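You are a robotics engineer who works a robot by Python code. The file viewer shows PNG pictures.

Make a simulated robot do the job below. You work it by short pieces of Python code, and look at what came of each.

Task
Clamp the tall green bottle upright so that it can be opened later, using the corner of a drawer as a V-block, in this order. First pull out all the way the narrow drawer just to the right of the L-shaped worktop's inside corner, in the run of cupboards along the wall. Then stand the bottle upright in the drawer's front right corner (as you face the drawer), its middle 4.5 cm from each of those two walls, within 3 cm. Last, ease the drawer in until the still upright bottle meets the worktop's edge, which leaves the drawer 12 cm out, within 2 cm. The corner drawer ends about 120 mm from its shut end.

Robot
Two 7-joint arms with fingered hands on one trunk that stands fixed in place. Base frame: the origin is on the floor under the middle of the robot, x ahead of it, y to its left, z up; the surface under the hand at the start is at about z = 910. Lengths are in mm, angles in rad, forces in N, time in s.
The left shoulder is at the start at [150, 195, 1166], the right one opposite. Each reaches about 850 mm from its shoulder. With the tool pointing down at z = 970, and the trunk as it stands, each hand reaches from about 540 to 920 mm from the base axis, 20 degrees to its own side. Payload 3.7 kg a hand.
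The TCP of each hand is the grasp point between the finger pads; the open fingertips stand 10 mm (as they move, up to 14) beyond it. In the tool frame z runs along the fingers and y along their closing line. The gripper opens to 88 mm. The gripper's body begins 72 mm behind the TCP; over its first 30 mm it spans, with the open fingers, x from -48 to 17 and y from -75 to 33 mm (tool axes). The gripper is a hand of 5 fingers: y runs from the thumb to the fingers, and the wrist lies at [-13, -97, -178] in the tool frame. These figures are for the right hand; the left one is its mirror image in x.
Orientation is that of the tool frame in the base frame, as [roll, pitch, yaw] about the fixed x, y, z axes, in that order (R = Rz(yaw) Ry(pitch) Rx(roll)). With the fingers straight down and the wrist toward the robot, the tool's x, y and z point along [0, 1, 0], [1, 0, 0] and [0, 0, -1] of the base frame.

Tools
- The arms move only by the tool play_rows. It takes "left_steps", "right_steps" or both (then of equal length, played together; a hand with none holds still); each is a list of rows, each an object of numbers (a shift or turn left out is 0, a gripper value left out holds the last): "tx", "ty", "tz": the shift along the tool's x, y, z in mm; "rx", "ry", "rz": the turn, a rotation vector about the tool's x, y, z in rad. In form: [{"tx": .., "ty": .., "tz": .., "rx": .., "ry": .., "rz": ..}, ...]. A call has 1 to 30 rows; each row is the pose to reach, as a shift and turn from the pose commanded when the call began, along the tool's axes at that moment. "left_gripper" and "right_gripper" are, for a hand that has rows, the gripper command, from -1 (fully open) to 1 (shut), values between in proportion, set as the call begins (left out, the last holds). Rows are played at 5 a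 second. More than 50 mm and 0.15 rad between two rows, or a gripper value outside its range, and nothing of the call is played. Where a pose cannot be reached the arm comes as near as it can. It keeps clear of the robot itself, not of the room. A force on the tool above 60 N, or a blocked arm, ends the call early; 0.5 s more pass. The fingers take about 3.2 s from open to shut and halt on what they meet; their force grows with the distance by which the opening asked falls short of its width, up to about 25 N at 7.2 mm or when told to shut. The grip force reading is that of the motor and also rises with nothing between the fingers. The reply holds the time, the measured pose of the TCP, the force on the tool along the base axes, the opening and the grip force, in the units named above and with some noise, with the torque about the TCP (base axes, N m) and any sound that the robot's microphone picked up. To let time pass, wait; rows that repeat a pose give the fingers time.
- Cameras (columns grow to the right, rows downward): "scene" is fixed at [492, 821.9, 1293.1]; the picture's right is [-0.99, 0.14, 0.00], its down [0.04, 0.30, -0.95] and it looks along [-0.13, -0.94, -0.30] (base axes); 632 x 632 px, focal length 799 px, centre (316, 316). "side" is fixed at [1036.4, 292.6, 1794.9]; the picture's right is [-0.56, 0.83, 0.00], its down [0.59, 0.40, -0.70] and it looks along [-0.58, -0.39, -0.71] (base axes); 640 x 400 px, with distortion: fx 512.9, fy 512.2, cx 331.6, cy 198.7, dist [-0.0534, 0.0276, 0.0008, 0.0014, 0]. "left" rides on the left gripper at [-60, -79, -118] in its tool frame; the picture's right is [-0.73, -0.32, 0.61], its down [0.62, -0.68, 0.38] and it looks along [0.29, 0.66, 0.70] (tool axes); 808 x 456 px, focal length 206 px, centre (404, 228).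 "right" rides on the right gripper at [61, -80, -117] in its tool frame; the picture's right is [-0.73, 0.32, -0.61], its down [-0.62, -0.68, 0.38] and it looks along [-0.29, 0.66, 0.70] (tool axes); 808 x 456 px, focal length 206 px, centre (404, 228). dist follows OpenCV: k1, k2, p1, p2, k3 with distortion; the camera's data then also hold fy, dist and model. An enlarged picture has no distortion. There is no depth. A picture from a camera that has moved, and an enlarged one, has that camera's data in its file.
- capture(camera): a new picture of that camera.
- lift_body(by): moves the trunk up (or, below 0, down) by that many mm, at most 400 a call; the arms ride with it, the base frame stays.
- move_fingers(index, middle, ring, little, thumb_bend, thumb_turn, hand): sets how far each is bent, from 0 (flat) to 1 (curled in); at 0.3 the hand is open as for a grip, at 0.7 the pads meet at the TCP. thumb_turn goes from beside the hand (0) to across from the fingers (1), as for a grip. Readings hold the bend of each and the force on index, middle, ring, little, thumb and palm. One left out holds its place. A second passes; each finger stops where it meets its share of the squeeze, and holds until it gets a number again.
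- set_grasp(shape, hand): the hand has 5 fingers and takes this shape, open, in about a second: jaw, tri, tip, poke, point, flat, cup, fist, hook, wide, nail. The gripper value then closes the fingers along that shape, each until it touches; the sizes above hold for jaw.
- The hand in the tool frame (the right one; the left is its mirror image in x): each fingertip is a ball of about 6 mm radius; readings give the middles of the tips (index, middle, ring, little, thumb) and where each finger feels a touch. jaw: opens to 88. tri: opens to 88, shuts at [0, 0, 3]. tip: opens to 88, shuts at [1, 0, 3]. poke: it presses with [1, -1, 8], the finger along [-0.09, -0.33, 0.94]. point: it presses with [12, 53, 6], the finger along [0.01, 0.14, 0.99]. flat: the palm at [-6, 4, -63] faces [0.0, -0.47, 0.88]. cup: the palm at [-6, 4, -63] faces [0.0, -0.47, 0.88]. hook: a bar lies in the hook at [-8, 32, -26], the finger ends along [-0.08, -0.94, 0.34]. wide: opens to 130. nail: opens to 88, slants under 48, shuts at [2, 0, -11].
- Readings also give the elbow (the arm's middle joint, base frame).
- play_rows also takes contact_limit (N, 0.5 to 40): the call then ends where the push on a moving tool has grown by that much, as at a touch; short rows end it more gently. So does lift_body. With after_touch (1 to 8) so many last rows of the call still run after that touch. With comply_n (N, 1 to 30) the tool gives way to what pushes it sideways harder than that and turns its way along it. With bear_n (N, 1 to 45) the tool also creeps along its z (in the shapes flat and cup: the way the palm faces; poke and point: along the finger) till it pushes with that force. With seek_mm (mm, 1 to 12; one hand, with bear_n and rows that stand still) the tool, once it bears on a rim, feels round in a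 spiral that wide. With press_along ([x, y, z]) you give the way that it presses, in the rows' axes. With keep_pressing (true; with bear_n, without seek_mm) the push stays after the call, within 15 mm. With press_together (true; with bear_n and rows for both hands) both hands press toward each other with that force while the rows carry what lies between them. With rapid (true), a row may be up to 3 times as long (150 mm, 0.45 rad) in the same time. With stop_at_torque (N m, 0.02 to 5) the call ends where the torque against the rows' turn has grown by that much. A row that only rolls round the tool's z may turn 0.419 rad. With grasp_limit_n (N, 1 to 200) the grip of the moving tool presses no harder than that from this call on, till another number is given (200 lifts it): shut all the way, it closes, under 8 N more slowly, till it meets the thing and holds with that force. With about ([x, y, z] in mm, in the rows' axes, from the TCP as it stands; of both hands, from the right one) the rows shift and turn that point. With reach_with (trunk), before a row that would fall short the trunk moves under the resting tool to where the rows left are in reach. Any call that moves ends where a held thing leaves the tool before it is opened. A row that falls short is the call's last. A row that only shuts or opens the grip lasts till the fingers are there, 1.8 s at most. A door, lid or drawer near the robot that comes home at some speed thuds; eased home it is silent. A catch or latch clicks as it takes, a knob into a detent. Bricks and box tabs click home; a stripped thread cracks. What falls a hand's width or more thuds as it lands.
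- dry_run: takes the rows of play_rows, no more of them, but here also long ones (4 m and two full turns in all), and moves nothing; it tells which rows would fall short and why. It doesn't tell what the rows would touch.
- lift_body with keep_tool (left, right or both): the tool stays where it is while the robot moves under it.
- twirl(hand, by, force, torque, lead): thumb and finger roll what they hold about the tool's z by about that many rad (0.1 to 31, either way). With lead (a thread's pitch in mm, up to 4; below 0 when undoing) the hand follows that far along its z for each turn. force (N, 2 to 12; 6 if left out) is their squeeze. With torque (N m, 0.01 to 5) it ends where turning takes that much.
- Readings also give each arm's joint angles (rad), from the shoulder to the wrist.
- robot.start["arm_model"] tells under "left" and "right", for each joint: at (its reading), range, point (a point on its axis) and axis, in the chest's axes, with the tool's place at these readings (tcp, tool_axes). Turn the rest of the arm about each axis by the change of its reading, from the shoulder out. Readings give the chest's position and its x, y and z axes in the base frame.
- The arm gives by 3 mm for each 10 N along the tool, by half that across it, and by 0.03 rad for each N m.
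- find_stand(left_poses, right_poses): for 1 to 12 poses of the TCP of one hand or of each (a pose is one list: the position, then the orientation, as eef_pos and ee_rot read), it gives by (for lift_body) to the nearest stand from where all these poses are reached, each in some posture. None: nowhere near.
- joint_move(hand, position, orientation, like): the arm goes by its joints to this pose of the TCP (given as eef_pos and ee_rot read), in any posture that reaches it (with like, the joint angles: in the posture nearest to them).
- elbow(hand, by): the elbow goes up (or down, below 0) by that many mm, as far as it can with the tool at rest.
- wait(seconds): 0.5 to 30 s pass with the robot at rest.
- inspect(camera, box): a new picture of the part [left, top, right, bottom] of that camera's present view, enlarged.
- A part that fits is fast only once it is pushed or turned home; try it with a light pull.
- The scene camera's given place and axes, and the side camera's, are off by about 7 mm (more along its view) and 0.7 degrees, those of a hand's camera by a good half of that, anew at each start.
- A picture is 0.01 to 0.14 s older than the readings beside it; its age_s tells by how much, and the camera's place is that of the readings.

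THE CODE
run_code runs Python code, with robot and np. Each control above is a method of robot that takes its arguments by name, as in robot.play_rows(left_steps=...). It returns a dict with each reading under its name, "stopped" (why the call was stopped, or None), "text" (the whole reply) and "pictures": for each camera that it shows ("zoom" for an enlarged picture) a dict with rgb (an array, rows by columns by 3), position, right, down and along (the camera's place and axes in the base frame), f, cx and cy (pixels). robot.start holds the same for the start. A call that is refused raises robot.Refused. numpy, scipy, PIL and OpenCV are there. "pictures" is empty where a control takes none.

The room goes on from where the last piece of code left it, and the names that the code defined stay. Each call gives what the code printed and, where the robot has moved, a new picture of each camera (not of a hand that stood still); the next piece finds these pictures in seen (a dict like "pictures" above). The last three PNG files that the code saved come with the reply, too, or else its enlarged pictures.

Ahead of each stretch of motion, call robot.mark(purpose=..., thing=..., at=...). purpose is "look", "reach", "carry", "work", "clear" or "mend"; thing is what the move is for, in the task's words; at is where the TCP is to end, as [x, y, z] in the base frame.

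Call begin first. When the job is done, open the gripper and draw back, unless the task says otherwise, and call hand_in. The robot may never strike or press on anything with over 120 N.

Request:
begin()

```text
The code runs in /workdir/runs/start0.
time: 0.0
left_eef_pos: [497.0, 65.4, 1181.3]
left_ee_rot: [3.142, -0.001, 1.572]
left_ft_force: [0.2, -0.1, -1.7]
left_wrist_torque: [0.0, 0.01, 0.03]
left_opening: 87.7
left_finger_force: 0.1
left_shape: jaw
left_bend: [0.3, 0.3, 0.3, 0.3, 0.3, 0.97]
left_finger forces: [0.0, 0.1, 0.1, 0.1, 0.0, 0.1]
left_fingertips: [[-4.6, 49.3, 2.6], [9.2, 50.0, 3.2], [22.7, 50.8, 0.5], [36.2, 47.8, -15.5], [0.1, -50.0, 1.7]]
left_joint angles: [2.08, 0.579, -1.031, 2.224, 1.391, -2.011, 1.497]
left_elbow: [435.2, 355.3, 1229.0]
right_eef_pos: [526.3, -331.7, 1266.5]
right_ee_rot: [3.14, 0.0, 1.571]
right_ft_force: [0.0, -0.5, -0.1]
right_wrist_torque: [-0.04, -0.01, -0.03]
right_opening: 87.9
right_finger_force: 0.0
right_shape: jaw
right_bend: [0.3, 0.3, 0.3, 0.3, 0.3, 0.97]
right_finger forces: [0.0, 0.1, 0.0, 0.1, 0.1, 0.0]
right_fingertips: [[5.3, 49.6, 2.1], [-9.4, 49.8, 3.0], [-22.9, 49.9, -0.4], [-35.8, 48.3, -15.4], [-0.3, -49.6, 0.5]]
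right_joint angles: [1.951, 1.114, -0.628, 1.901, -1.705, 2.011, -2.506]
right_elbow: [310.5, -485.0, 1197.7]
trunk travel left (down, up): [-187.0, 228.0]
chest position: [131.4, -0.4, 1173.9]
chest axes: [[0.9416, 0.0002, -0.3366], [-0.0002, 1.0, 0.0], [0.3366, 0.0001, 0.9416]]
at 0 s; pictures: scene, right, left, side
```

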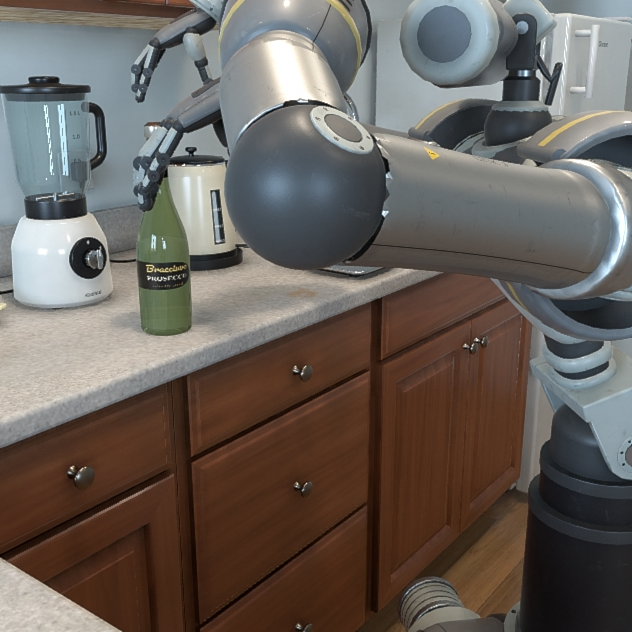

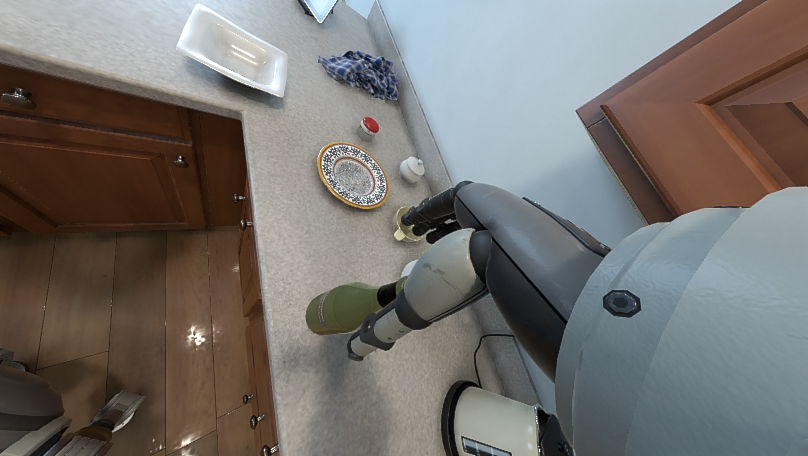

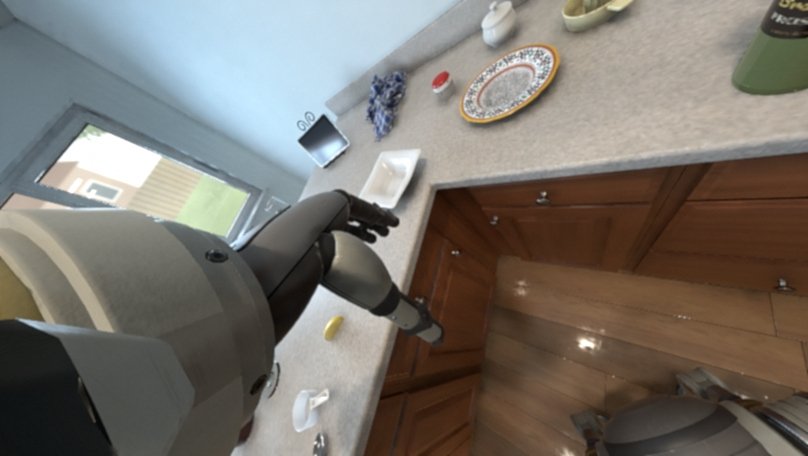

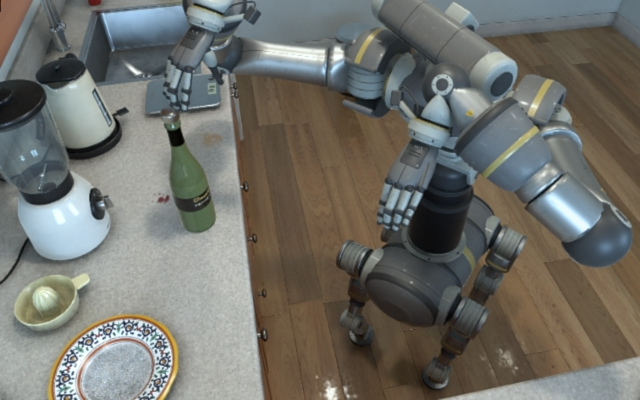

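```python
import numpy as np, cv2
from PIL import Image
S=robot.start
print(S.keys())
for k,p in S['pictures'].items():
    print(k,{a:(b if a!='rgb' else b.shape) for a,b in p.items()})
print(S['arm_model'])
P0=S['pictures']
for k in ['scene','left','side']:
    im=Image.fromarray(P0[k]['rgb']); im=im.resize((im.width*2,im.height*2),Image.LANCZOS); im.save(f's0_{k}.png')
```

```text
dict_keys(['stopped', 'text', 'time', 'left_eef_pos', 'left_ee_rot', 'left_ft_force', 'left_wrist_torque', 'left_opening', 'left_finger_force', 'left_shape', 'left_bend', 'left_finger forces', 'left_fingertips', 'left_joint angles', 'left_elbow', 'right_eef_pos', 'right_ee_rot', 'right_ft_force', 'right_wrist_torque', 'right_opening', 'right_finger_force', 'right_shape', 'right_bend', 'right_finger forces', 'right_fingertips', 'right_joint angles', 'right_elbow', 'trunk travel left (down, up)', 'chest position', 'chest axes', 'pictures', 'arm_model'])
scene {'position': array([ 492. ,  821.9, 1293.1]), 'right': array([-0.99  ,  0.1413,  0.    ]), 'down': array([ 0.0426,  0.2983, -0.9535]), 'along': array([-0.1347, -0.944 , -0.3013]), 'f': 799.1, 'cx': 316.0, 'cy': 316.0, 'age_s': 0.112, 'rgb': (632, 632, 3)}
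right {'position': array([ 446. , -271. , 1383.2]), 'right': array([ 0.3246, -0.7249,  0.6076]), 'down': array([-0.6808, -0.625 , -0.3821]), 'along': array([ 0.6567, -0.2896, -0.6963]), 'f': 205.8, 'cx': 404.0, 'cy': 228.0, 'age_s': 0.115, 'rgb': (456, 808, 3)}
left {'position': array([ 419.8,    5. , 1300.6]), 'right': array([-0.3236, -0.7262, -0.6065]), 'down': array([-0.6814,  0.6236, -0.3832]), 'along': array([ 0.6564,  0.2893, -0.6967]), 'f': 205.8, 'cx': 404.0, 'cy': 228.0, 'age_s': 0.106, 'rgb': (456, 808, 3)}
side {'position': array([1036.4,  292.6, 1794.9]), 'right': array([-0.5553,  0.8316,  0.    ]), 'down': array([ 0.5918,  0.3952, -0.7026]), 'along': array([-0.5843, -0.3901, -0.7116]), 'f': 512.9, 'cx': 331.6, 'cy': 198.7, 'fy': 512.2, 'dist': array([-0.0534,  0.0276,  0.0008,  0.0014,  0.    ]), 'model': 'radial', 'age_s': 0.097, 'rgb': (400, 640, 3)}
{'left': {'at': [2.07991, 0.5791, -1.03097, 2.22337, 1.39173, -2.0101, 1.49662], 'range': [[-1.15192, 2.96706], [-0.40143, 2.56563], [-2.56563, 2.56563], [0.03491, 2.51327], [-2.86234, 2.86234], [-2.00713, 2.00713], [-3.00197, 3.00197]], 'point': [[20.0, 125.0, 0.0], [20.0, 195.0, 0.0], [93.0, 249.6, 40.7], [268.0, 355.6, 156.1], [257.1, 266.8, 206.7], [190.9, 78.2, 267.5], [236.8, 78.3, 237.2]], 'axis': [[0.0, -1.0, 0.0], [-0.4874, 0.0, 0.8732], [-0.7308, -0.5473, -0.408], [0.6637, -0.4302, -0.6119], [0.3171, 0.9028, -0.2907], [-0.5484, -0.0755, -0.8328], [-0.8352, -0.0006, 0.55]], 'slides': [False, False, False, False, False, False, False], 'tcp': [341.9, 65.7, 132.5], 'tool_axes': [[-0.0013, 1.0, -0.0009], [0.9419, 0.0016, 0.336], [0.336, -0.0004, -0.9419]]}, 'right': {'at': [1.95075, 1.11335, -0.62779, 1.90154, -1.70466, 2.00992, -2.50664], 'range': [[-1.15192, 2.96706], [-0.40143, 2.56563], [-2.56563, 2.56563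], [0.03491, 2.51327], [-2.86234, 2.86234], [-2.00713, 2.00713], [-3.00197, 3.00197]], 'point': [[20.0, -125.0, 0.0], [20.0, -195.0, 0.0], [61.0, -284.6, 16.4], [162.2, -485.8, 82.9], [180.2, -456.0, 179.6], [189.7, -343.8, 355.6], [235.7, -343.8, 325.4]], 'axis': [[0.0, -1.0, 0.0], [0.3709, 0.0, -0.9287], [0.4102, -0.8972, 0.1638], [-0.8922, -0.3575, 0.2762], [0.0458, 0.5367, 0.8425], [-0.3263, 0.8052, -0.4952], [0.8351, 0.0001, -0.5501]], 'slides': [False, False, False, False, False, False, False], 'tcp': [340.7, -331.2, 220.7], 'tool_axes': [[0.0, 1.0, 0.0001], [0.9419, 0.0, 0.3359], [0.3359, 0.0001, -0.9419]]}}
at 0 s; pictures: s0_scene.png, s0_left.png, s0_side.png
```

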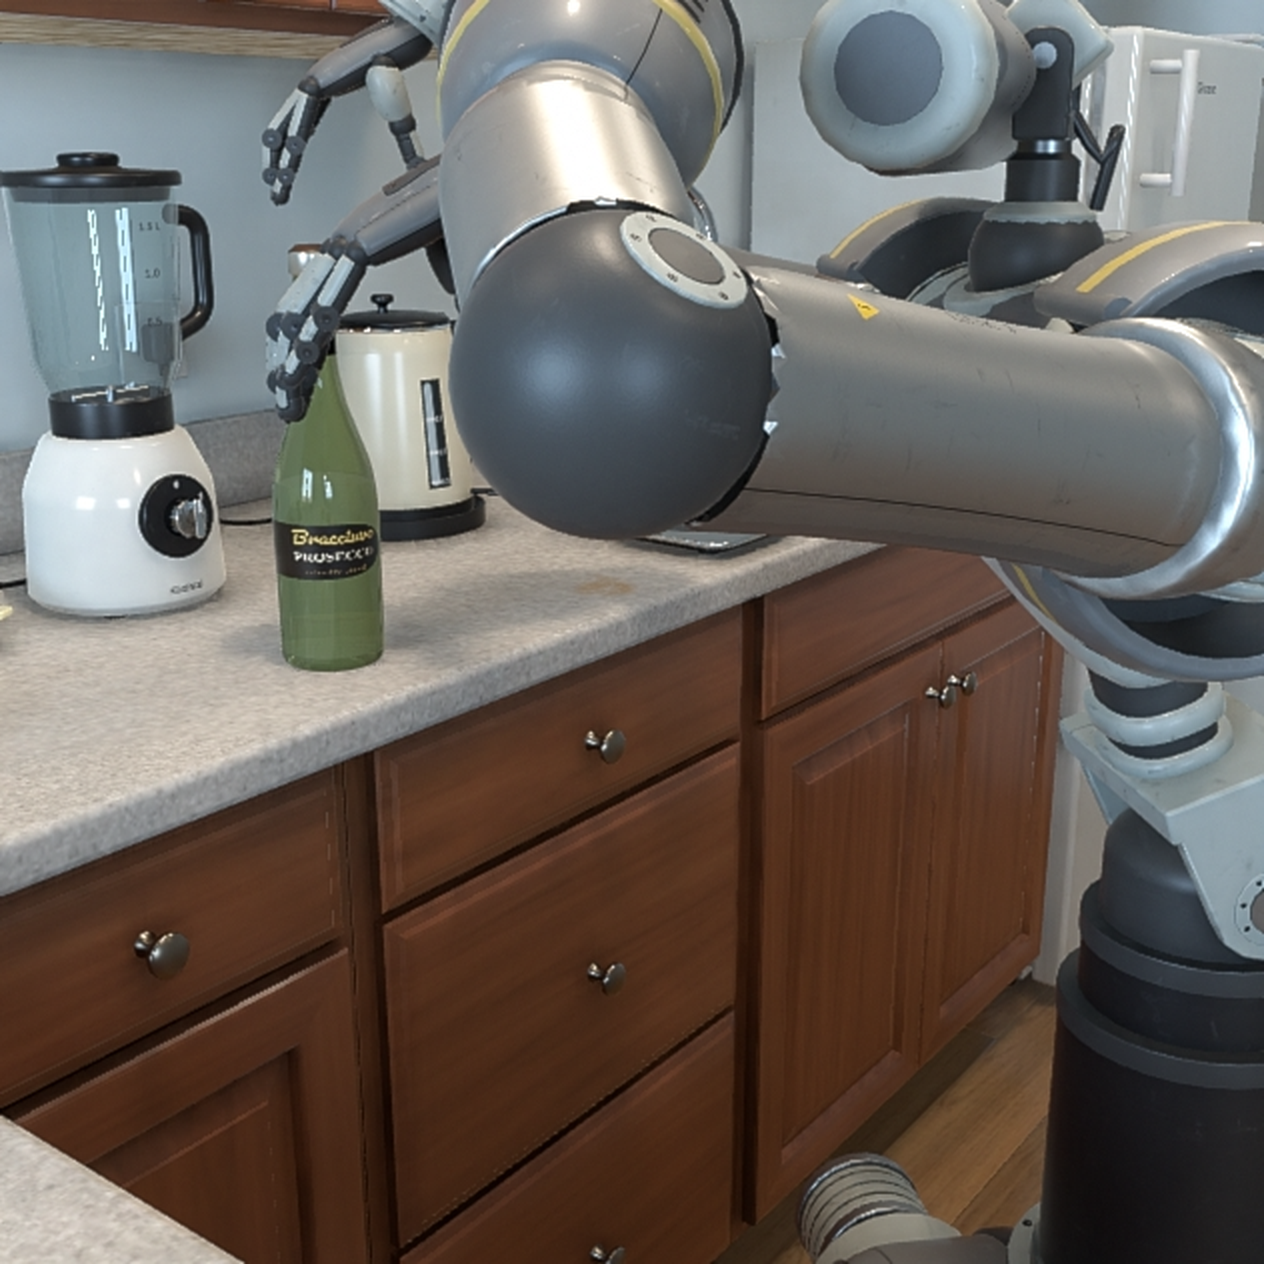

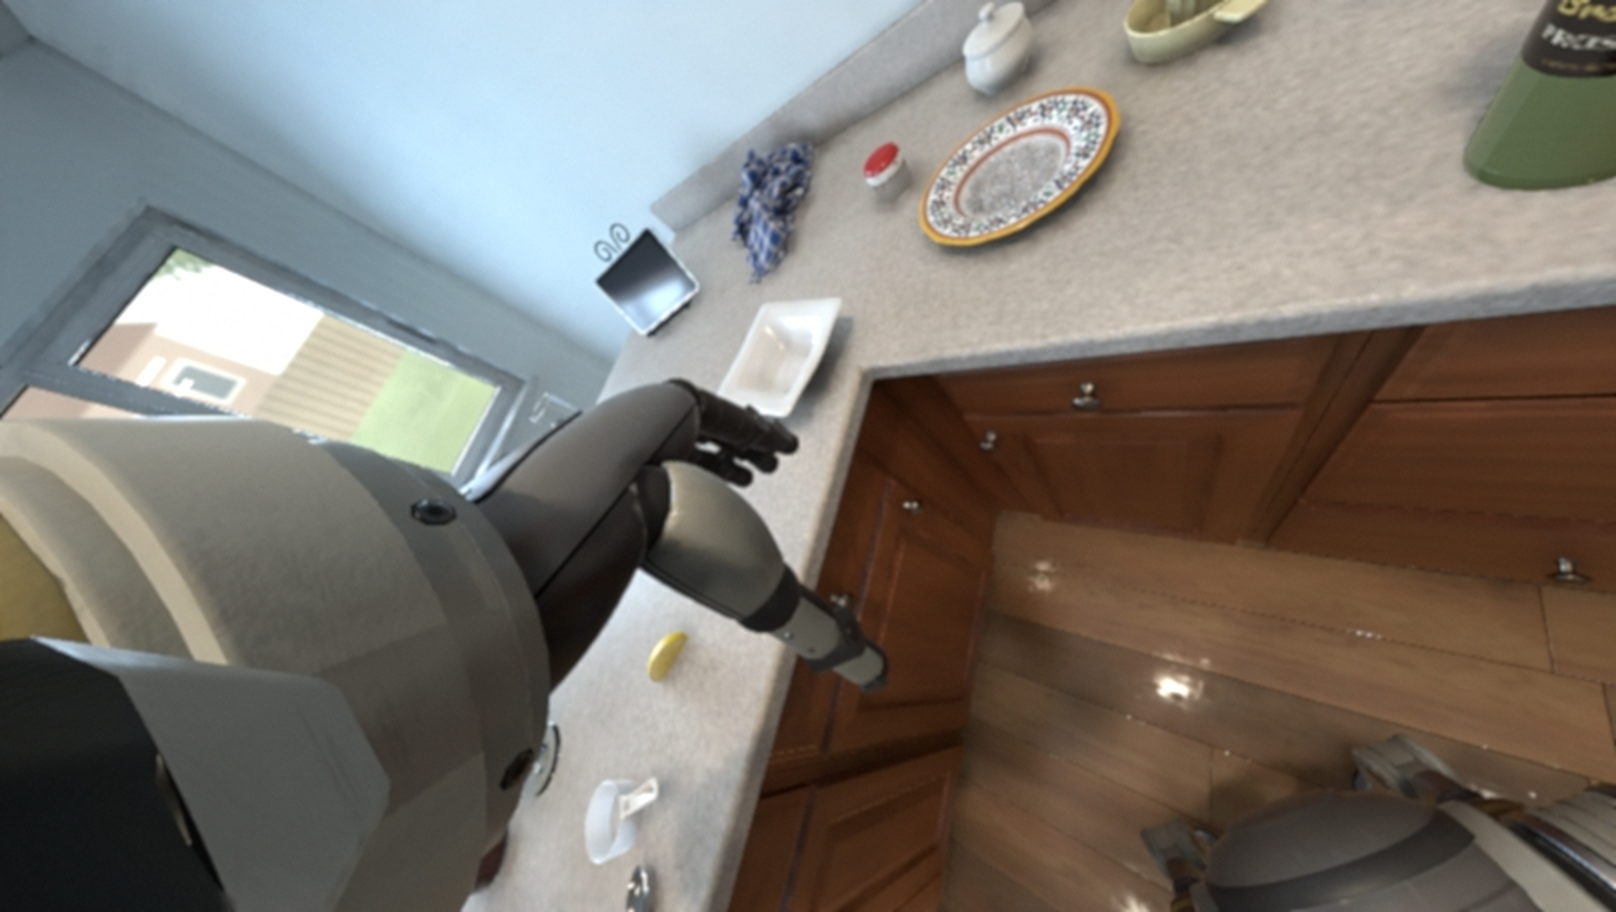

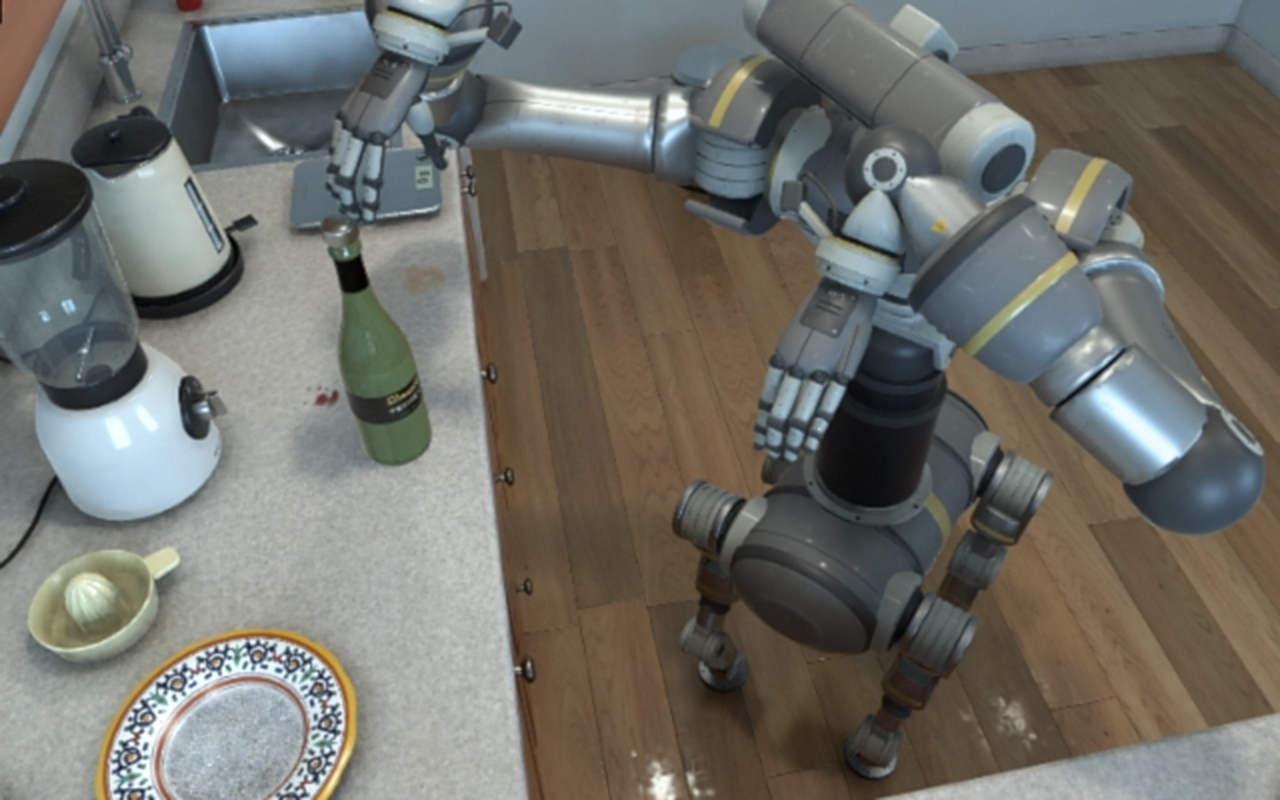

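```python
from scipy.spatial.transform import Rotation as Rot, Slerp
np.set_printoptions(precision=3,suppress=True,linewidth=160)
def ray(p,u,v):
    fx=p['f']; fy=p.get('fy',fx)
    if 'dist' in p and p['dist'] is not None:
        K=np.array([[fx,0,p['cx']],[0,fy,p['cy']],[0,0,1]])
        x,y=cv2.undistortPoints(np.array([[[u,v]]],float),K,np.array(p['dist'],float))[0,0]
    else: x,y=(u-p['cx'])/fx,(v-p['cy'])/fy
    d=np.array(p['along'])+x*np.array(p['right'])+y*np.array(p['down'])
    return np.array(p['position'],float),d/np.linalg.norm(d)
def proj(p,X):
    d=np.array(X,float)-p['position']; z=d@p['along']; x=d@p['right']/z; y=d@p['down']/z
    fx=p['f']; fy=p.get('fy',fx)
    if 'dist' in p and p['dist'] is not None:
        k1,k2,p1,p2,k3=p['dist']; r2=x*x+y*y; s=1+k1*r2+k2*r2*r2+k3*r2**3
        x,y=x*s+2*p1*x*y+p2*(r2+2*x*x), y*s+p1*(r2+2*y*y)+2*p2*x*y
    return np.array([p['cx']+fx*x,p['cy']+fy*y])
def onz(p,u,v,z):
    o,d=ray(p,u,v); return o+d*(z-o[2])/d[2]
def onplane(p,u,v,pt,n):
    o,d=ray(p,u,v); return o+d*((np.array(pt)-o)@n)/(d@n)
def tri(obs):
    A=np.zeros((3,3));b=np.zeros(3);rs=[ray(*o) for o in obs]
    for o,d in rs:
        M=np.eye(3)-np.outer(d,d);A+=M;b+=M@o
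    X=np.linalg.solve(A,b)
    return X,[round(float(np.linalg.norm(np.cross(X-o,d))),1) for o,d in rs]
sc,sd,L,R_=P0['scene'],P0['side'],P0['left'],P0['right']
print('knob narrow',tri([(sc,85,477.5),(sd,264,334.5),(L,543.5,201.5)]))
print('knob wide top',tri([(sc,307,373),(sd,246,186.5)]))
print('knob wide 2',tri([(sc,307,488.5),(sd,254.5,238.5),(L,784,288)]))
print('edge side',[onz(sd,u/2,v/2,910) for u,v in [(462,200),(485,400),(505,600),(527,790)]])
print('edge scene',[onz(sc,u/2,v/2,910) for u,v in [(0,850),(400,710),(800,560)]])
print('edge left',[onz(L,u/2,v/2,910) for u,v in [(866,368),(1200,330),(1600,272),(810,580),(725,880)]])
print('bottle top',tri([(sc,152,124),(sd,170,114)]))
print('bottle base',onz(sc,166,326,910),onz(sd,199,219,910))
im=Image.fromarray(P0['right']['rgb']); im.resize((im.width*2,im.height*2),Image.LANCZOS).save('s0_right.png')
Z1=robot.inspect(camera='scene',box=[20,420,140,540])['pictures']['zoom']
Z2=robot.inspect(camera='side',box=[120,95,270,245])['pictures']['zoom']
Image.fromarray(Z1['rgb']).save('z1.png');Image.fromarray(Z2['rgb']).save('z2.png')
print({a:(b if a!='rgb' else b.shape) for a,b in Z1.items()})
print({a:(b if a!='rgb' else b.shape) for a,b in Z2.items()})
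```

```text
knob narrow (array([ 656.962, -132.082,  798.459]), [13.3, 15.6, 11.3])
knob wide top (array([ 312.687, -486.032,  779.575]), [12.4, 12.4])
knob wide 2 (array([ 357.319, -363.441,  625.885]), [22.3, 70.7, 59.6])
edge side [array([ 130.117, -677.036,  910.   ]), array([ 433.393, -369.682,  910.   ]), array([ 640.313, -165.404,  910.   ]), array([783.138, -21.575, 910.   ])]
edge scene [array([725.221, -29.973, 910.   ]), array([ 504.215, -224.362,  910.   ]), array([ 135.085, -575.865,  910.   ])]
edge left [array([841.776,  34.923, 910.   ]), array([ 607.772, -195.266,  910.   ]), array([ 497.887, -315.07 ,  910.   ]), array([635.227, 231.973, 910.   ]), array([427.751, 439.525, 910.   ])]
bottle top (array([ 553.861, -401.557, 1214.925]), [9.0, 9.0])
bottle base [ 555.192 -360.538  910.   ] [ 537.959 -413.833  910.   ]
{'position': array([ 492. ,  821.9, 1293.1]), 'right': array([-0.99 ,  0.141,  0.   ]), 'down': array([ 0.043,  0.298, -0.954]), 'along': array([-0.135, -0.944, -0.301]), 'f': 4208.8, 'cx': 1558.9, 'cy': -547.7, 'age_s': 0.112, 'rgb': (632, 632, 3)}
{'position': array([1036.4,  292.6, 1794.9]), 'right': array([-0.555,  0.832,  0.   ]), 'down': array([ 0.592,  0.395, -0.703]), 'along': array([-0.584, -0.39 , -0.712]), 'f': 1339.7, 'cx': 680.3, 'cy': 274.5, 'age_s': 0.097, 'rgb': (397, 640, 3)}
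at 0 s; pictures: s0_right.png, z1.png, z2.png
```

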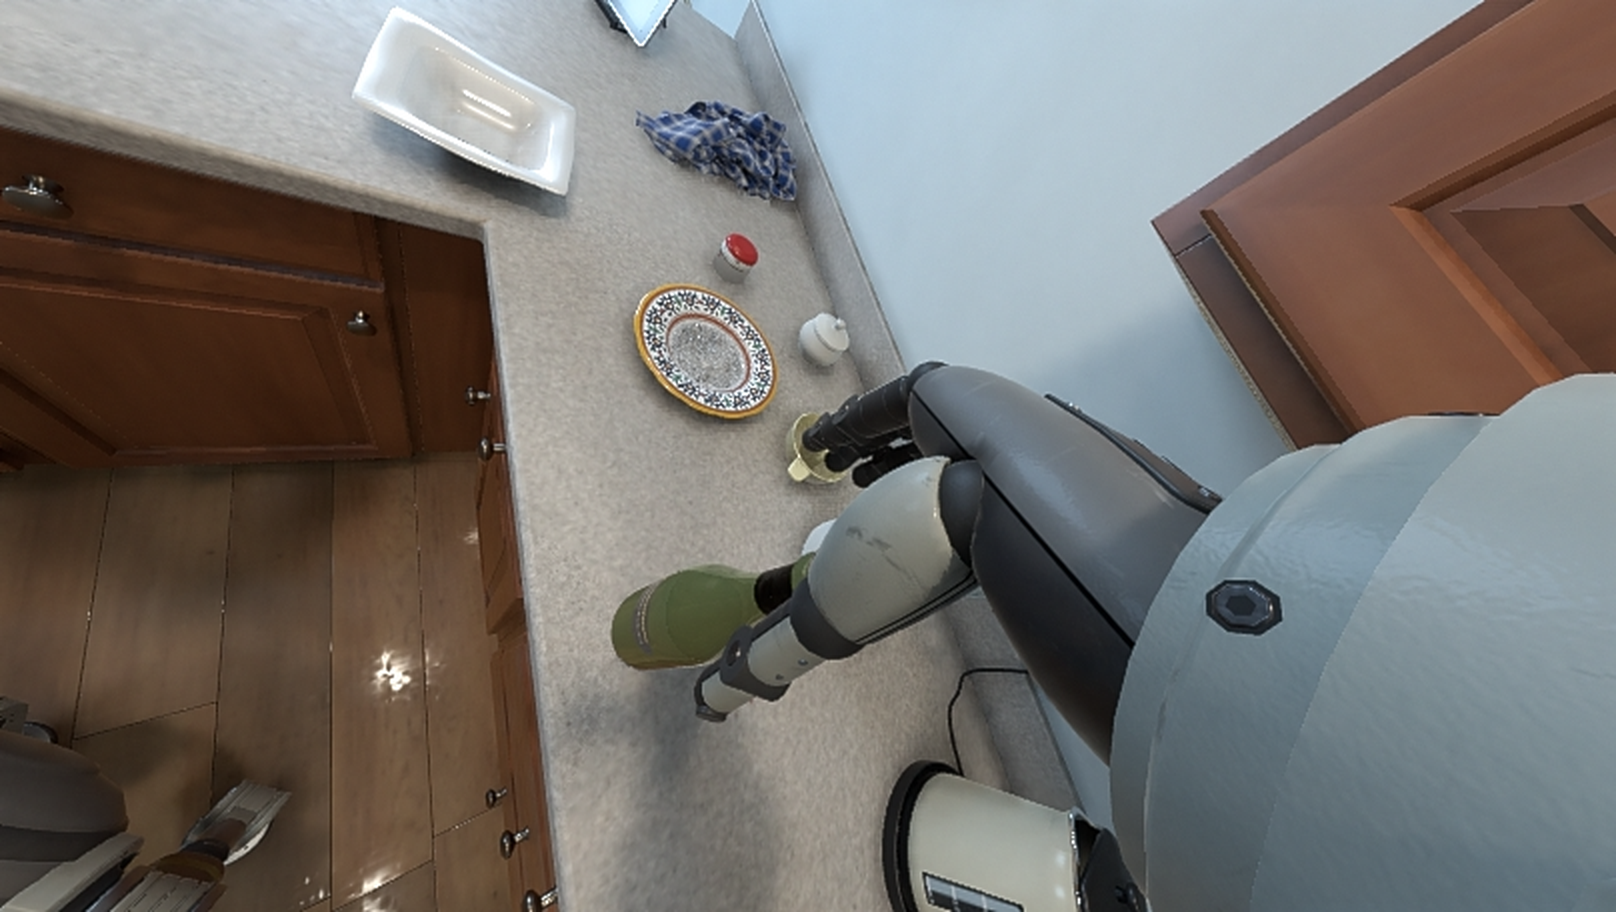

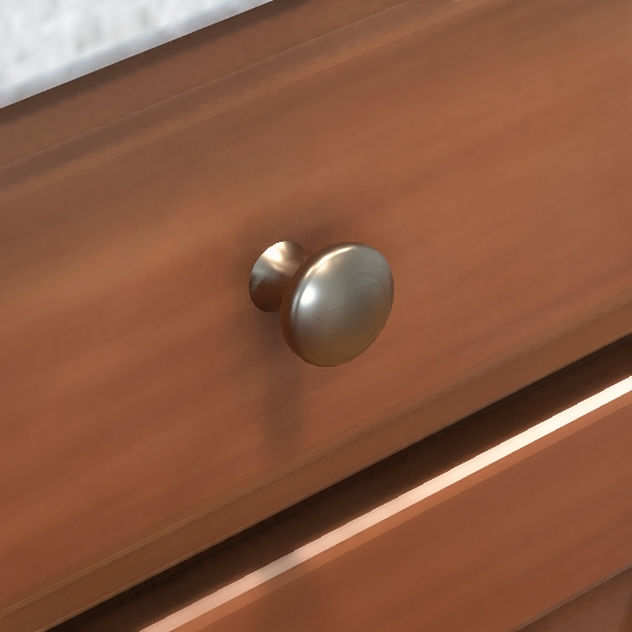

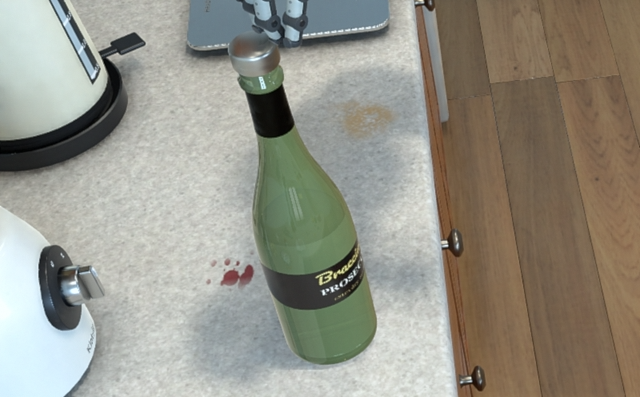

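```python
from PIL import ImageDraw
def Rm(rpy): return Rot.from_euler('xyz',rpy).as_matrix()
def tips(r,h):
    return np.array(r[h+'_eef_pos'])+np.array(r[h+'_fingertips'])@Rm(r[h+'_ee_rot']).T
ZZ={}
def zoom(name,cam,box,pts=None,scale=1):
    z=robot.inspect(camera=cam,box=box)['pictures']['zoom']; z['cam']=cam; ZZ[name]=z
    im=Image.fromarray(z['rgb'])
    if scale!=1: im=im.resize((int(im.width*scale),int(im.height*scale)),Image.LANCZOS)
    d=ImageDraw.Draw(im)
    if pts is not None:
        for X in pts:
            u,v=proj(z,X)*scale; d.ellipse([u-2,v-2,u+2,v+2],outline='red')
    im.save(name+'.png'); return z
T=np.vstack([tips(S,'left'),tips(S,'right')])
zoom('a1','scene',[100,40,280,220],T,1.5)
zoom('a2','side',[350,180,462,250],T,1.5)
zoom('a3','side',[140,55,252,125],T,1.5)
```

```text
at 0 s; pictures: a1.png, a2.png, a3.png
```

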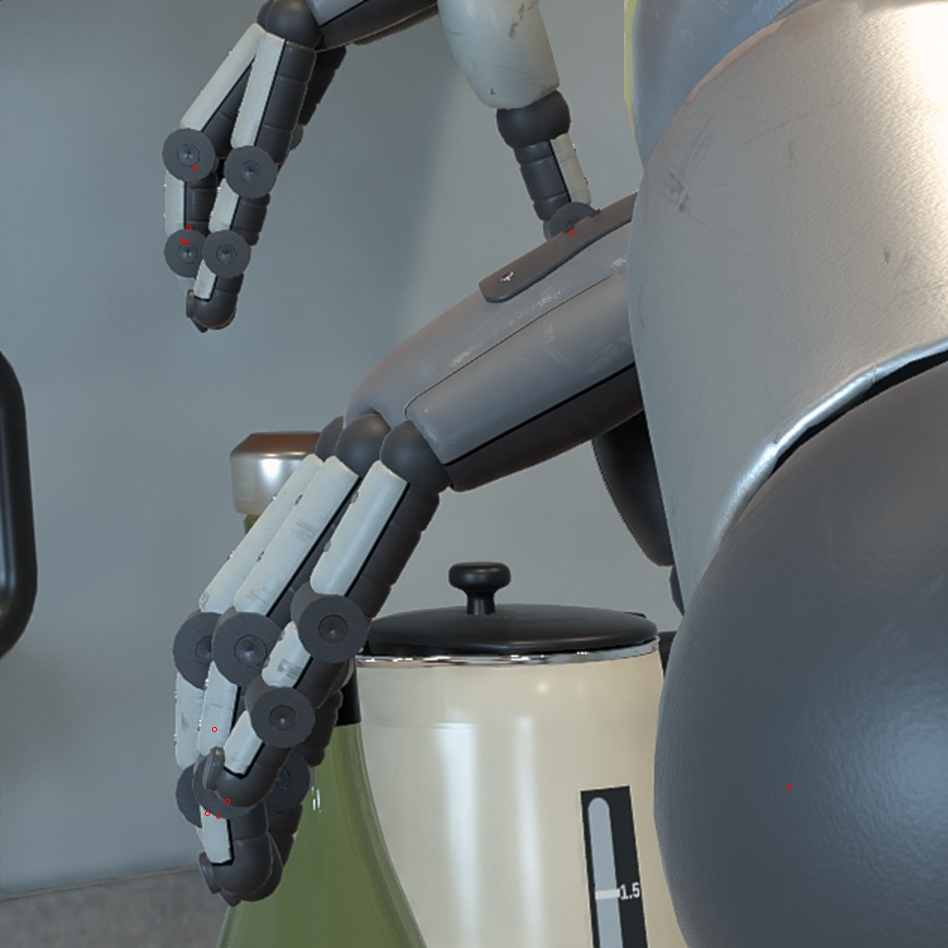

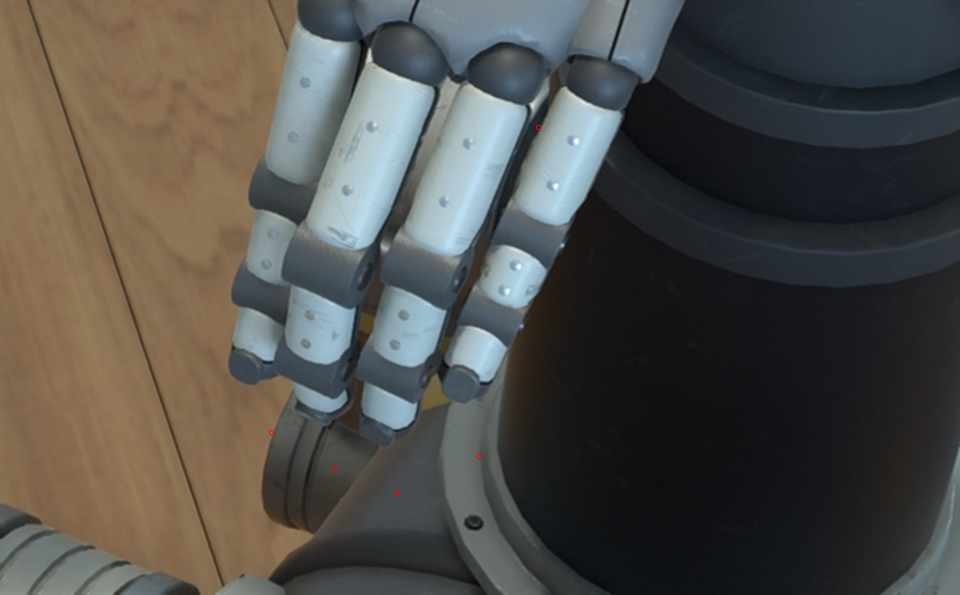

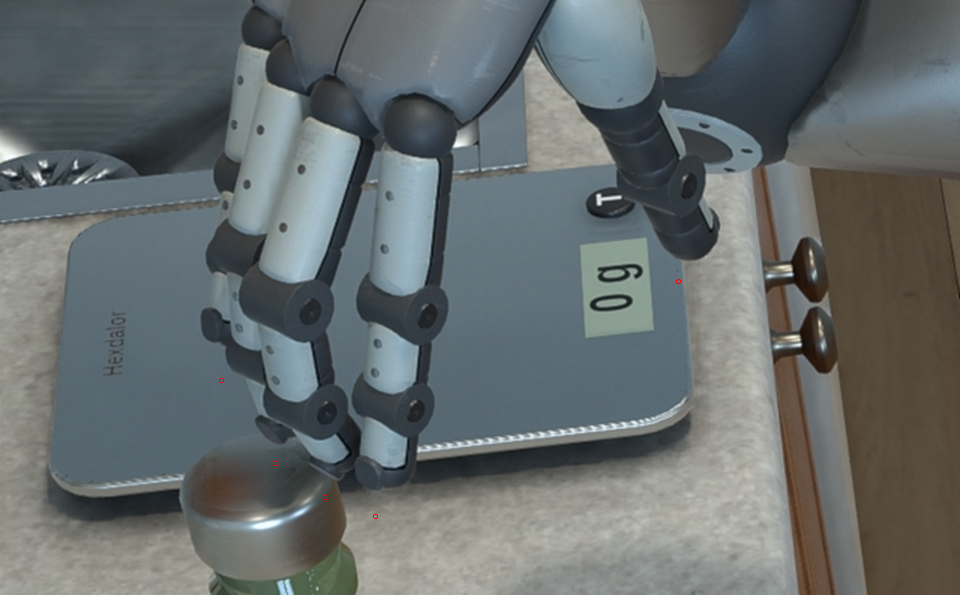

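```python
zoom('b1','left',[420,160,580,250],T,1.5)
zoom('b2','right',[120,95,380,242],T,1.5)
zoom('b3','side',[200,275,328,355],T,1.5)
```

```text
at 0 s; pictures: b1.png, b2.png, b3.png
```

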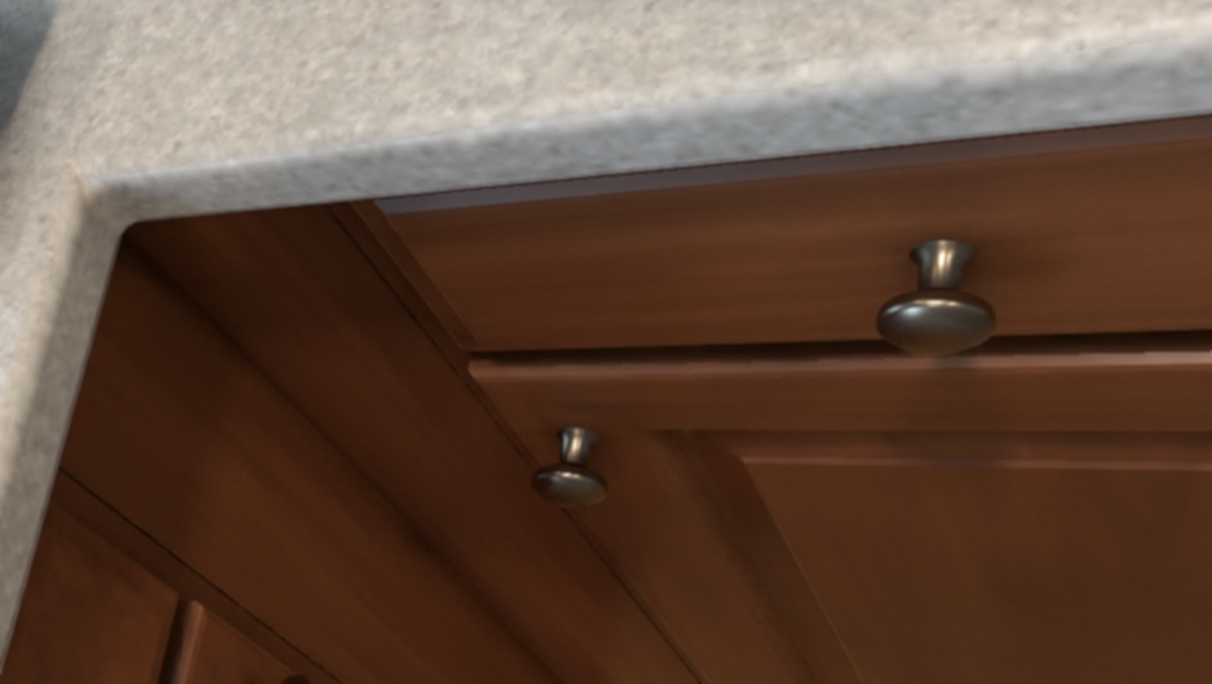

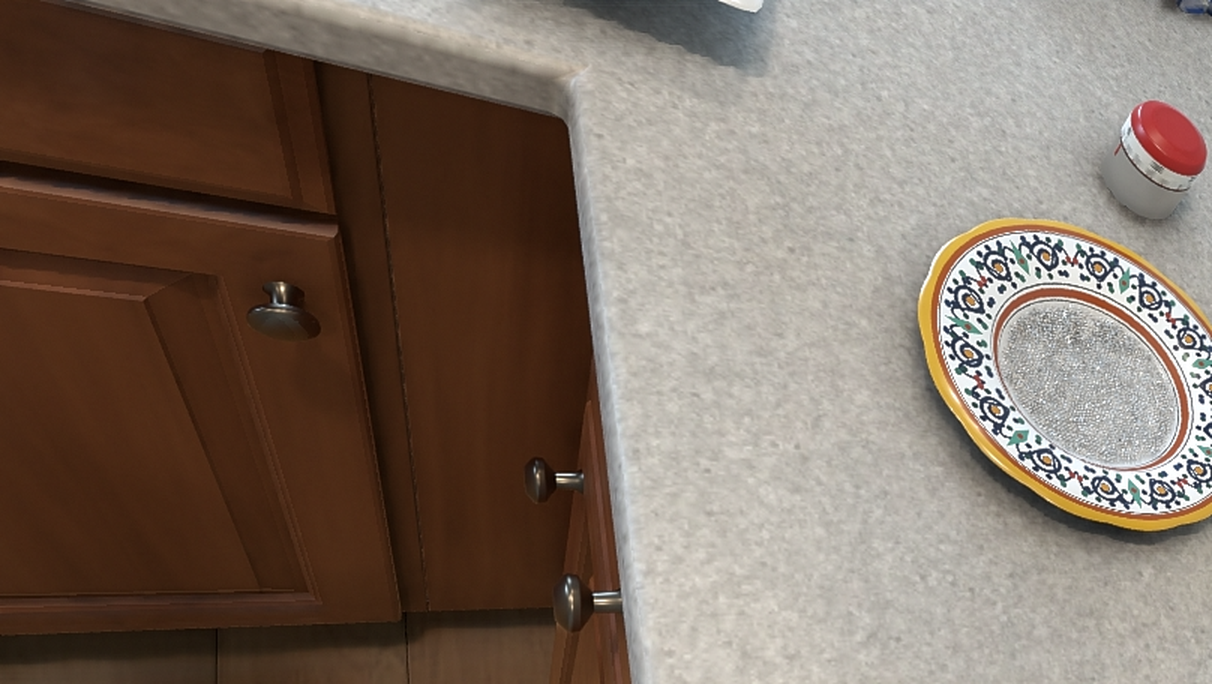

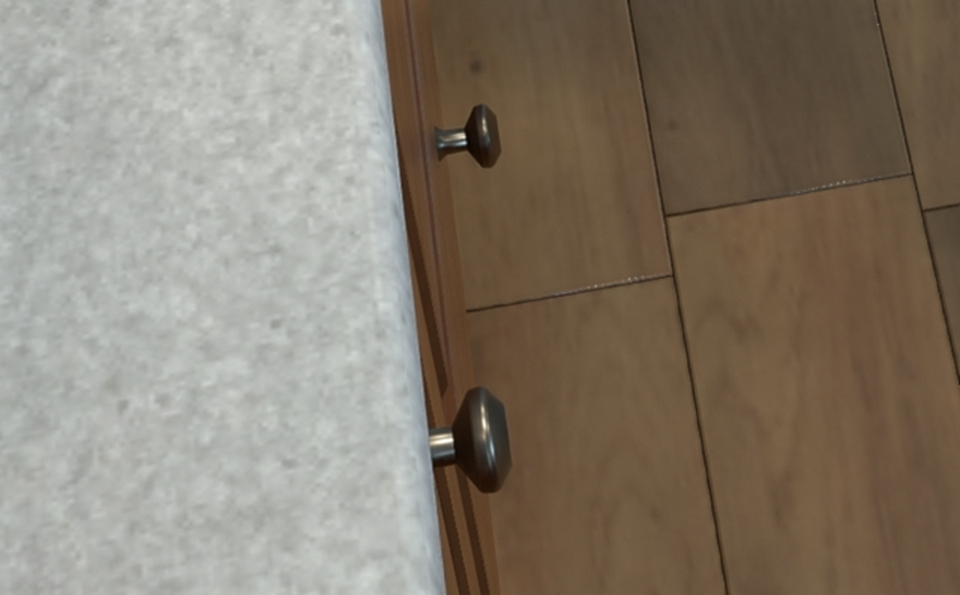

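```python
zoom('c1','left',[260,190,560,360],T[:5],1.5)
zoom('c2','right',[220,190,560,382],T[5:],1.5)
zoom('c3','scene',[0,300,332,632],None,1.5)
```

```text
at 0 s; pictures: c1.png, c2.png, c3.png
```

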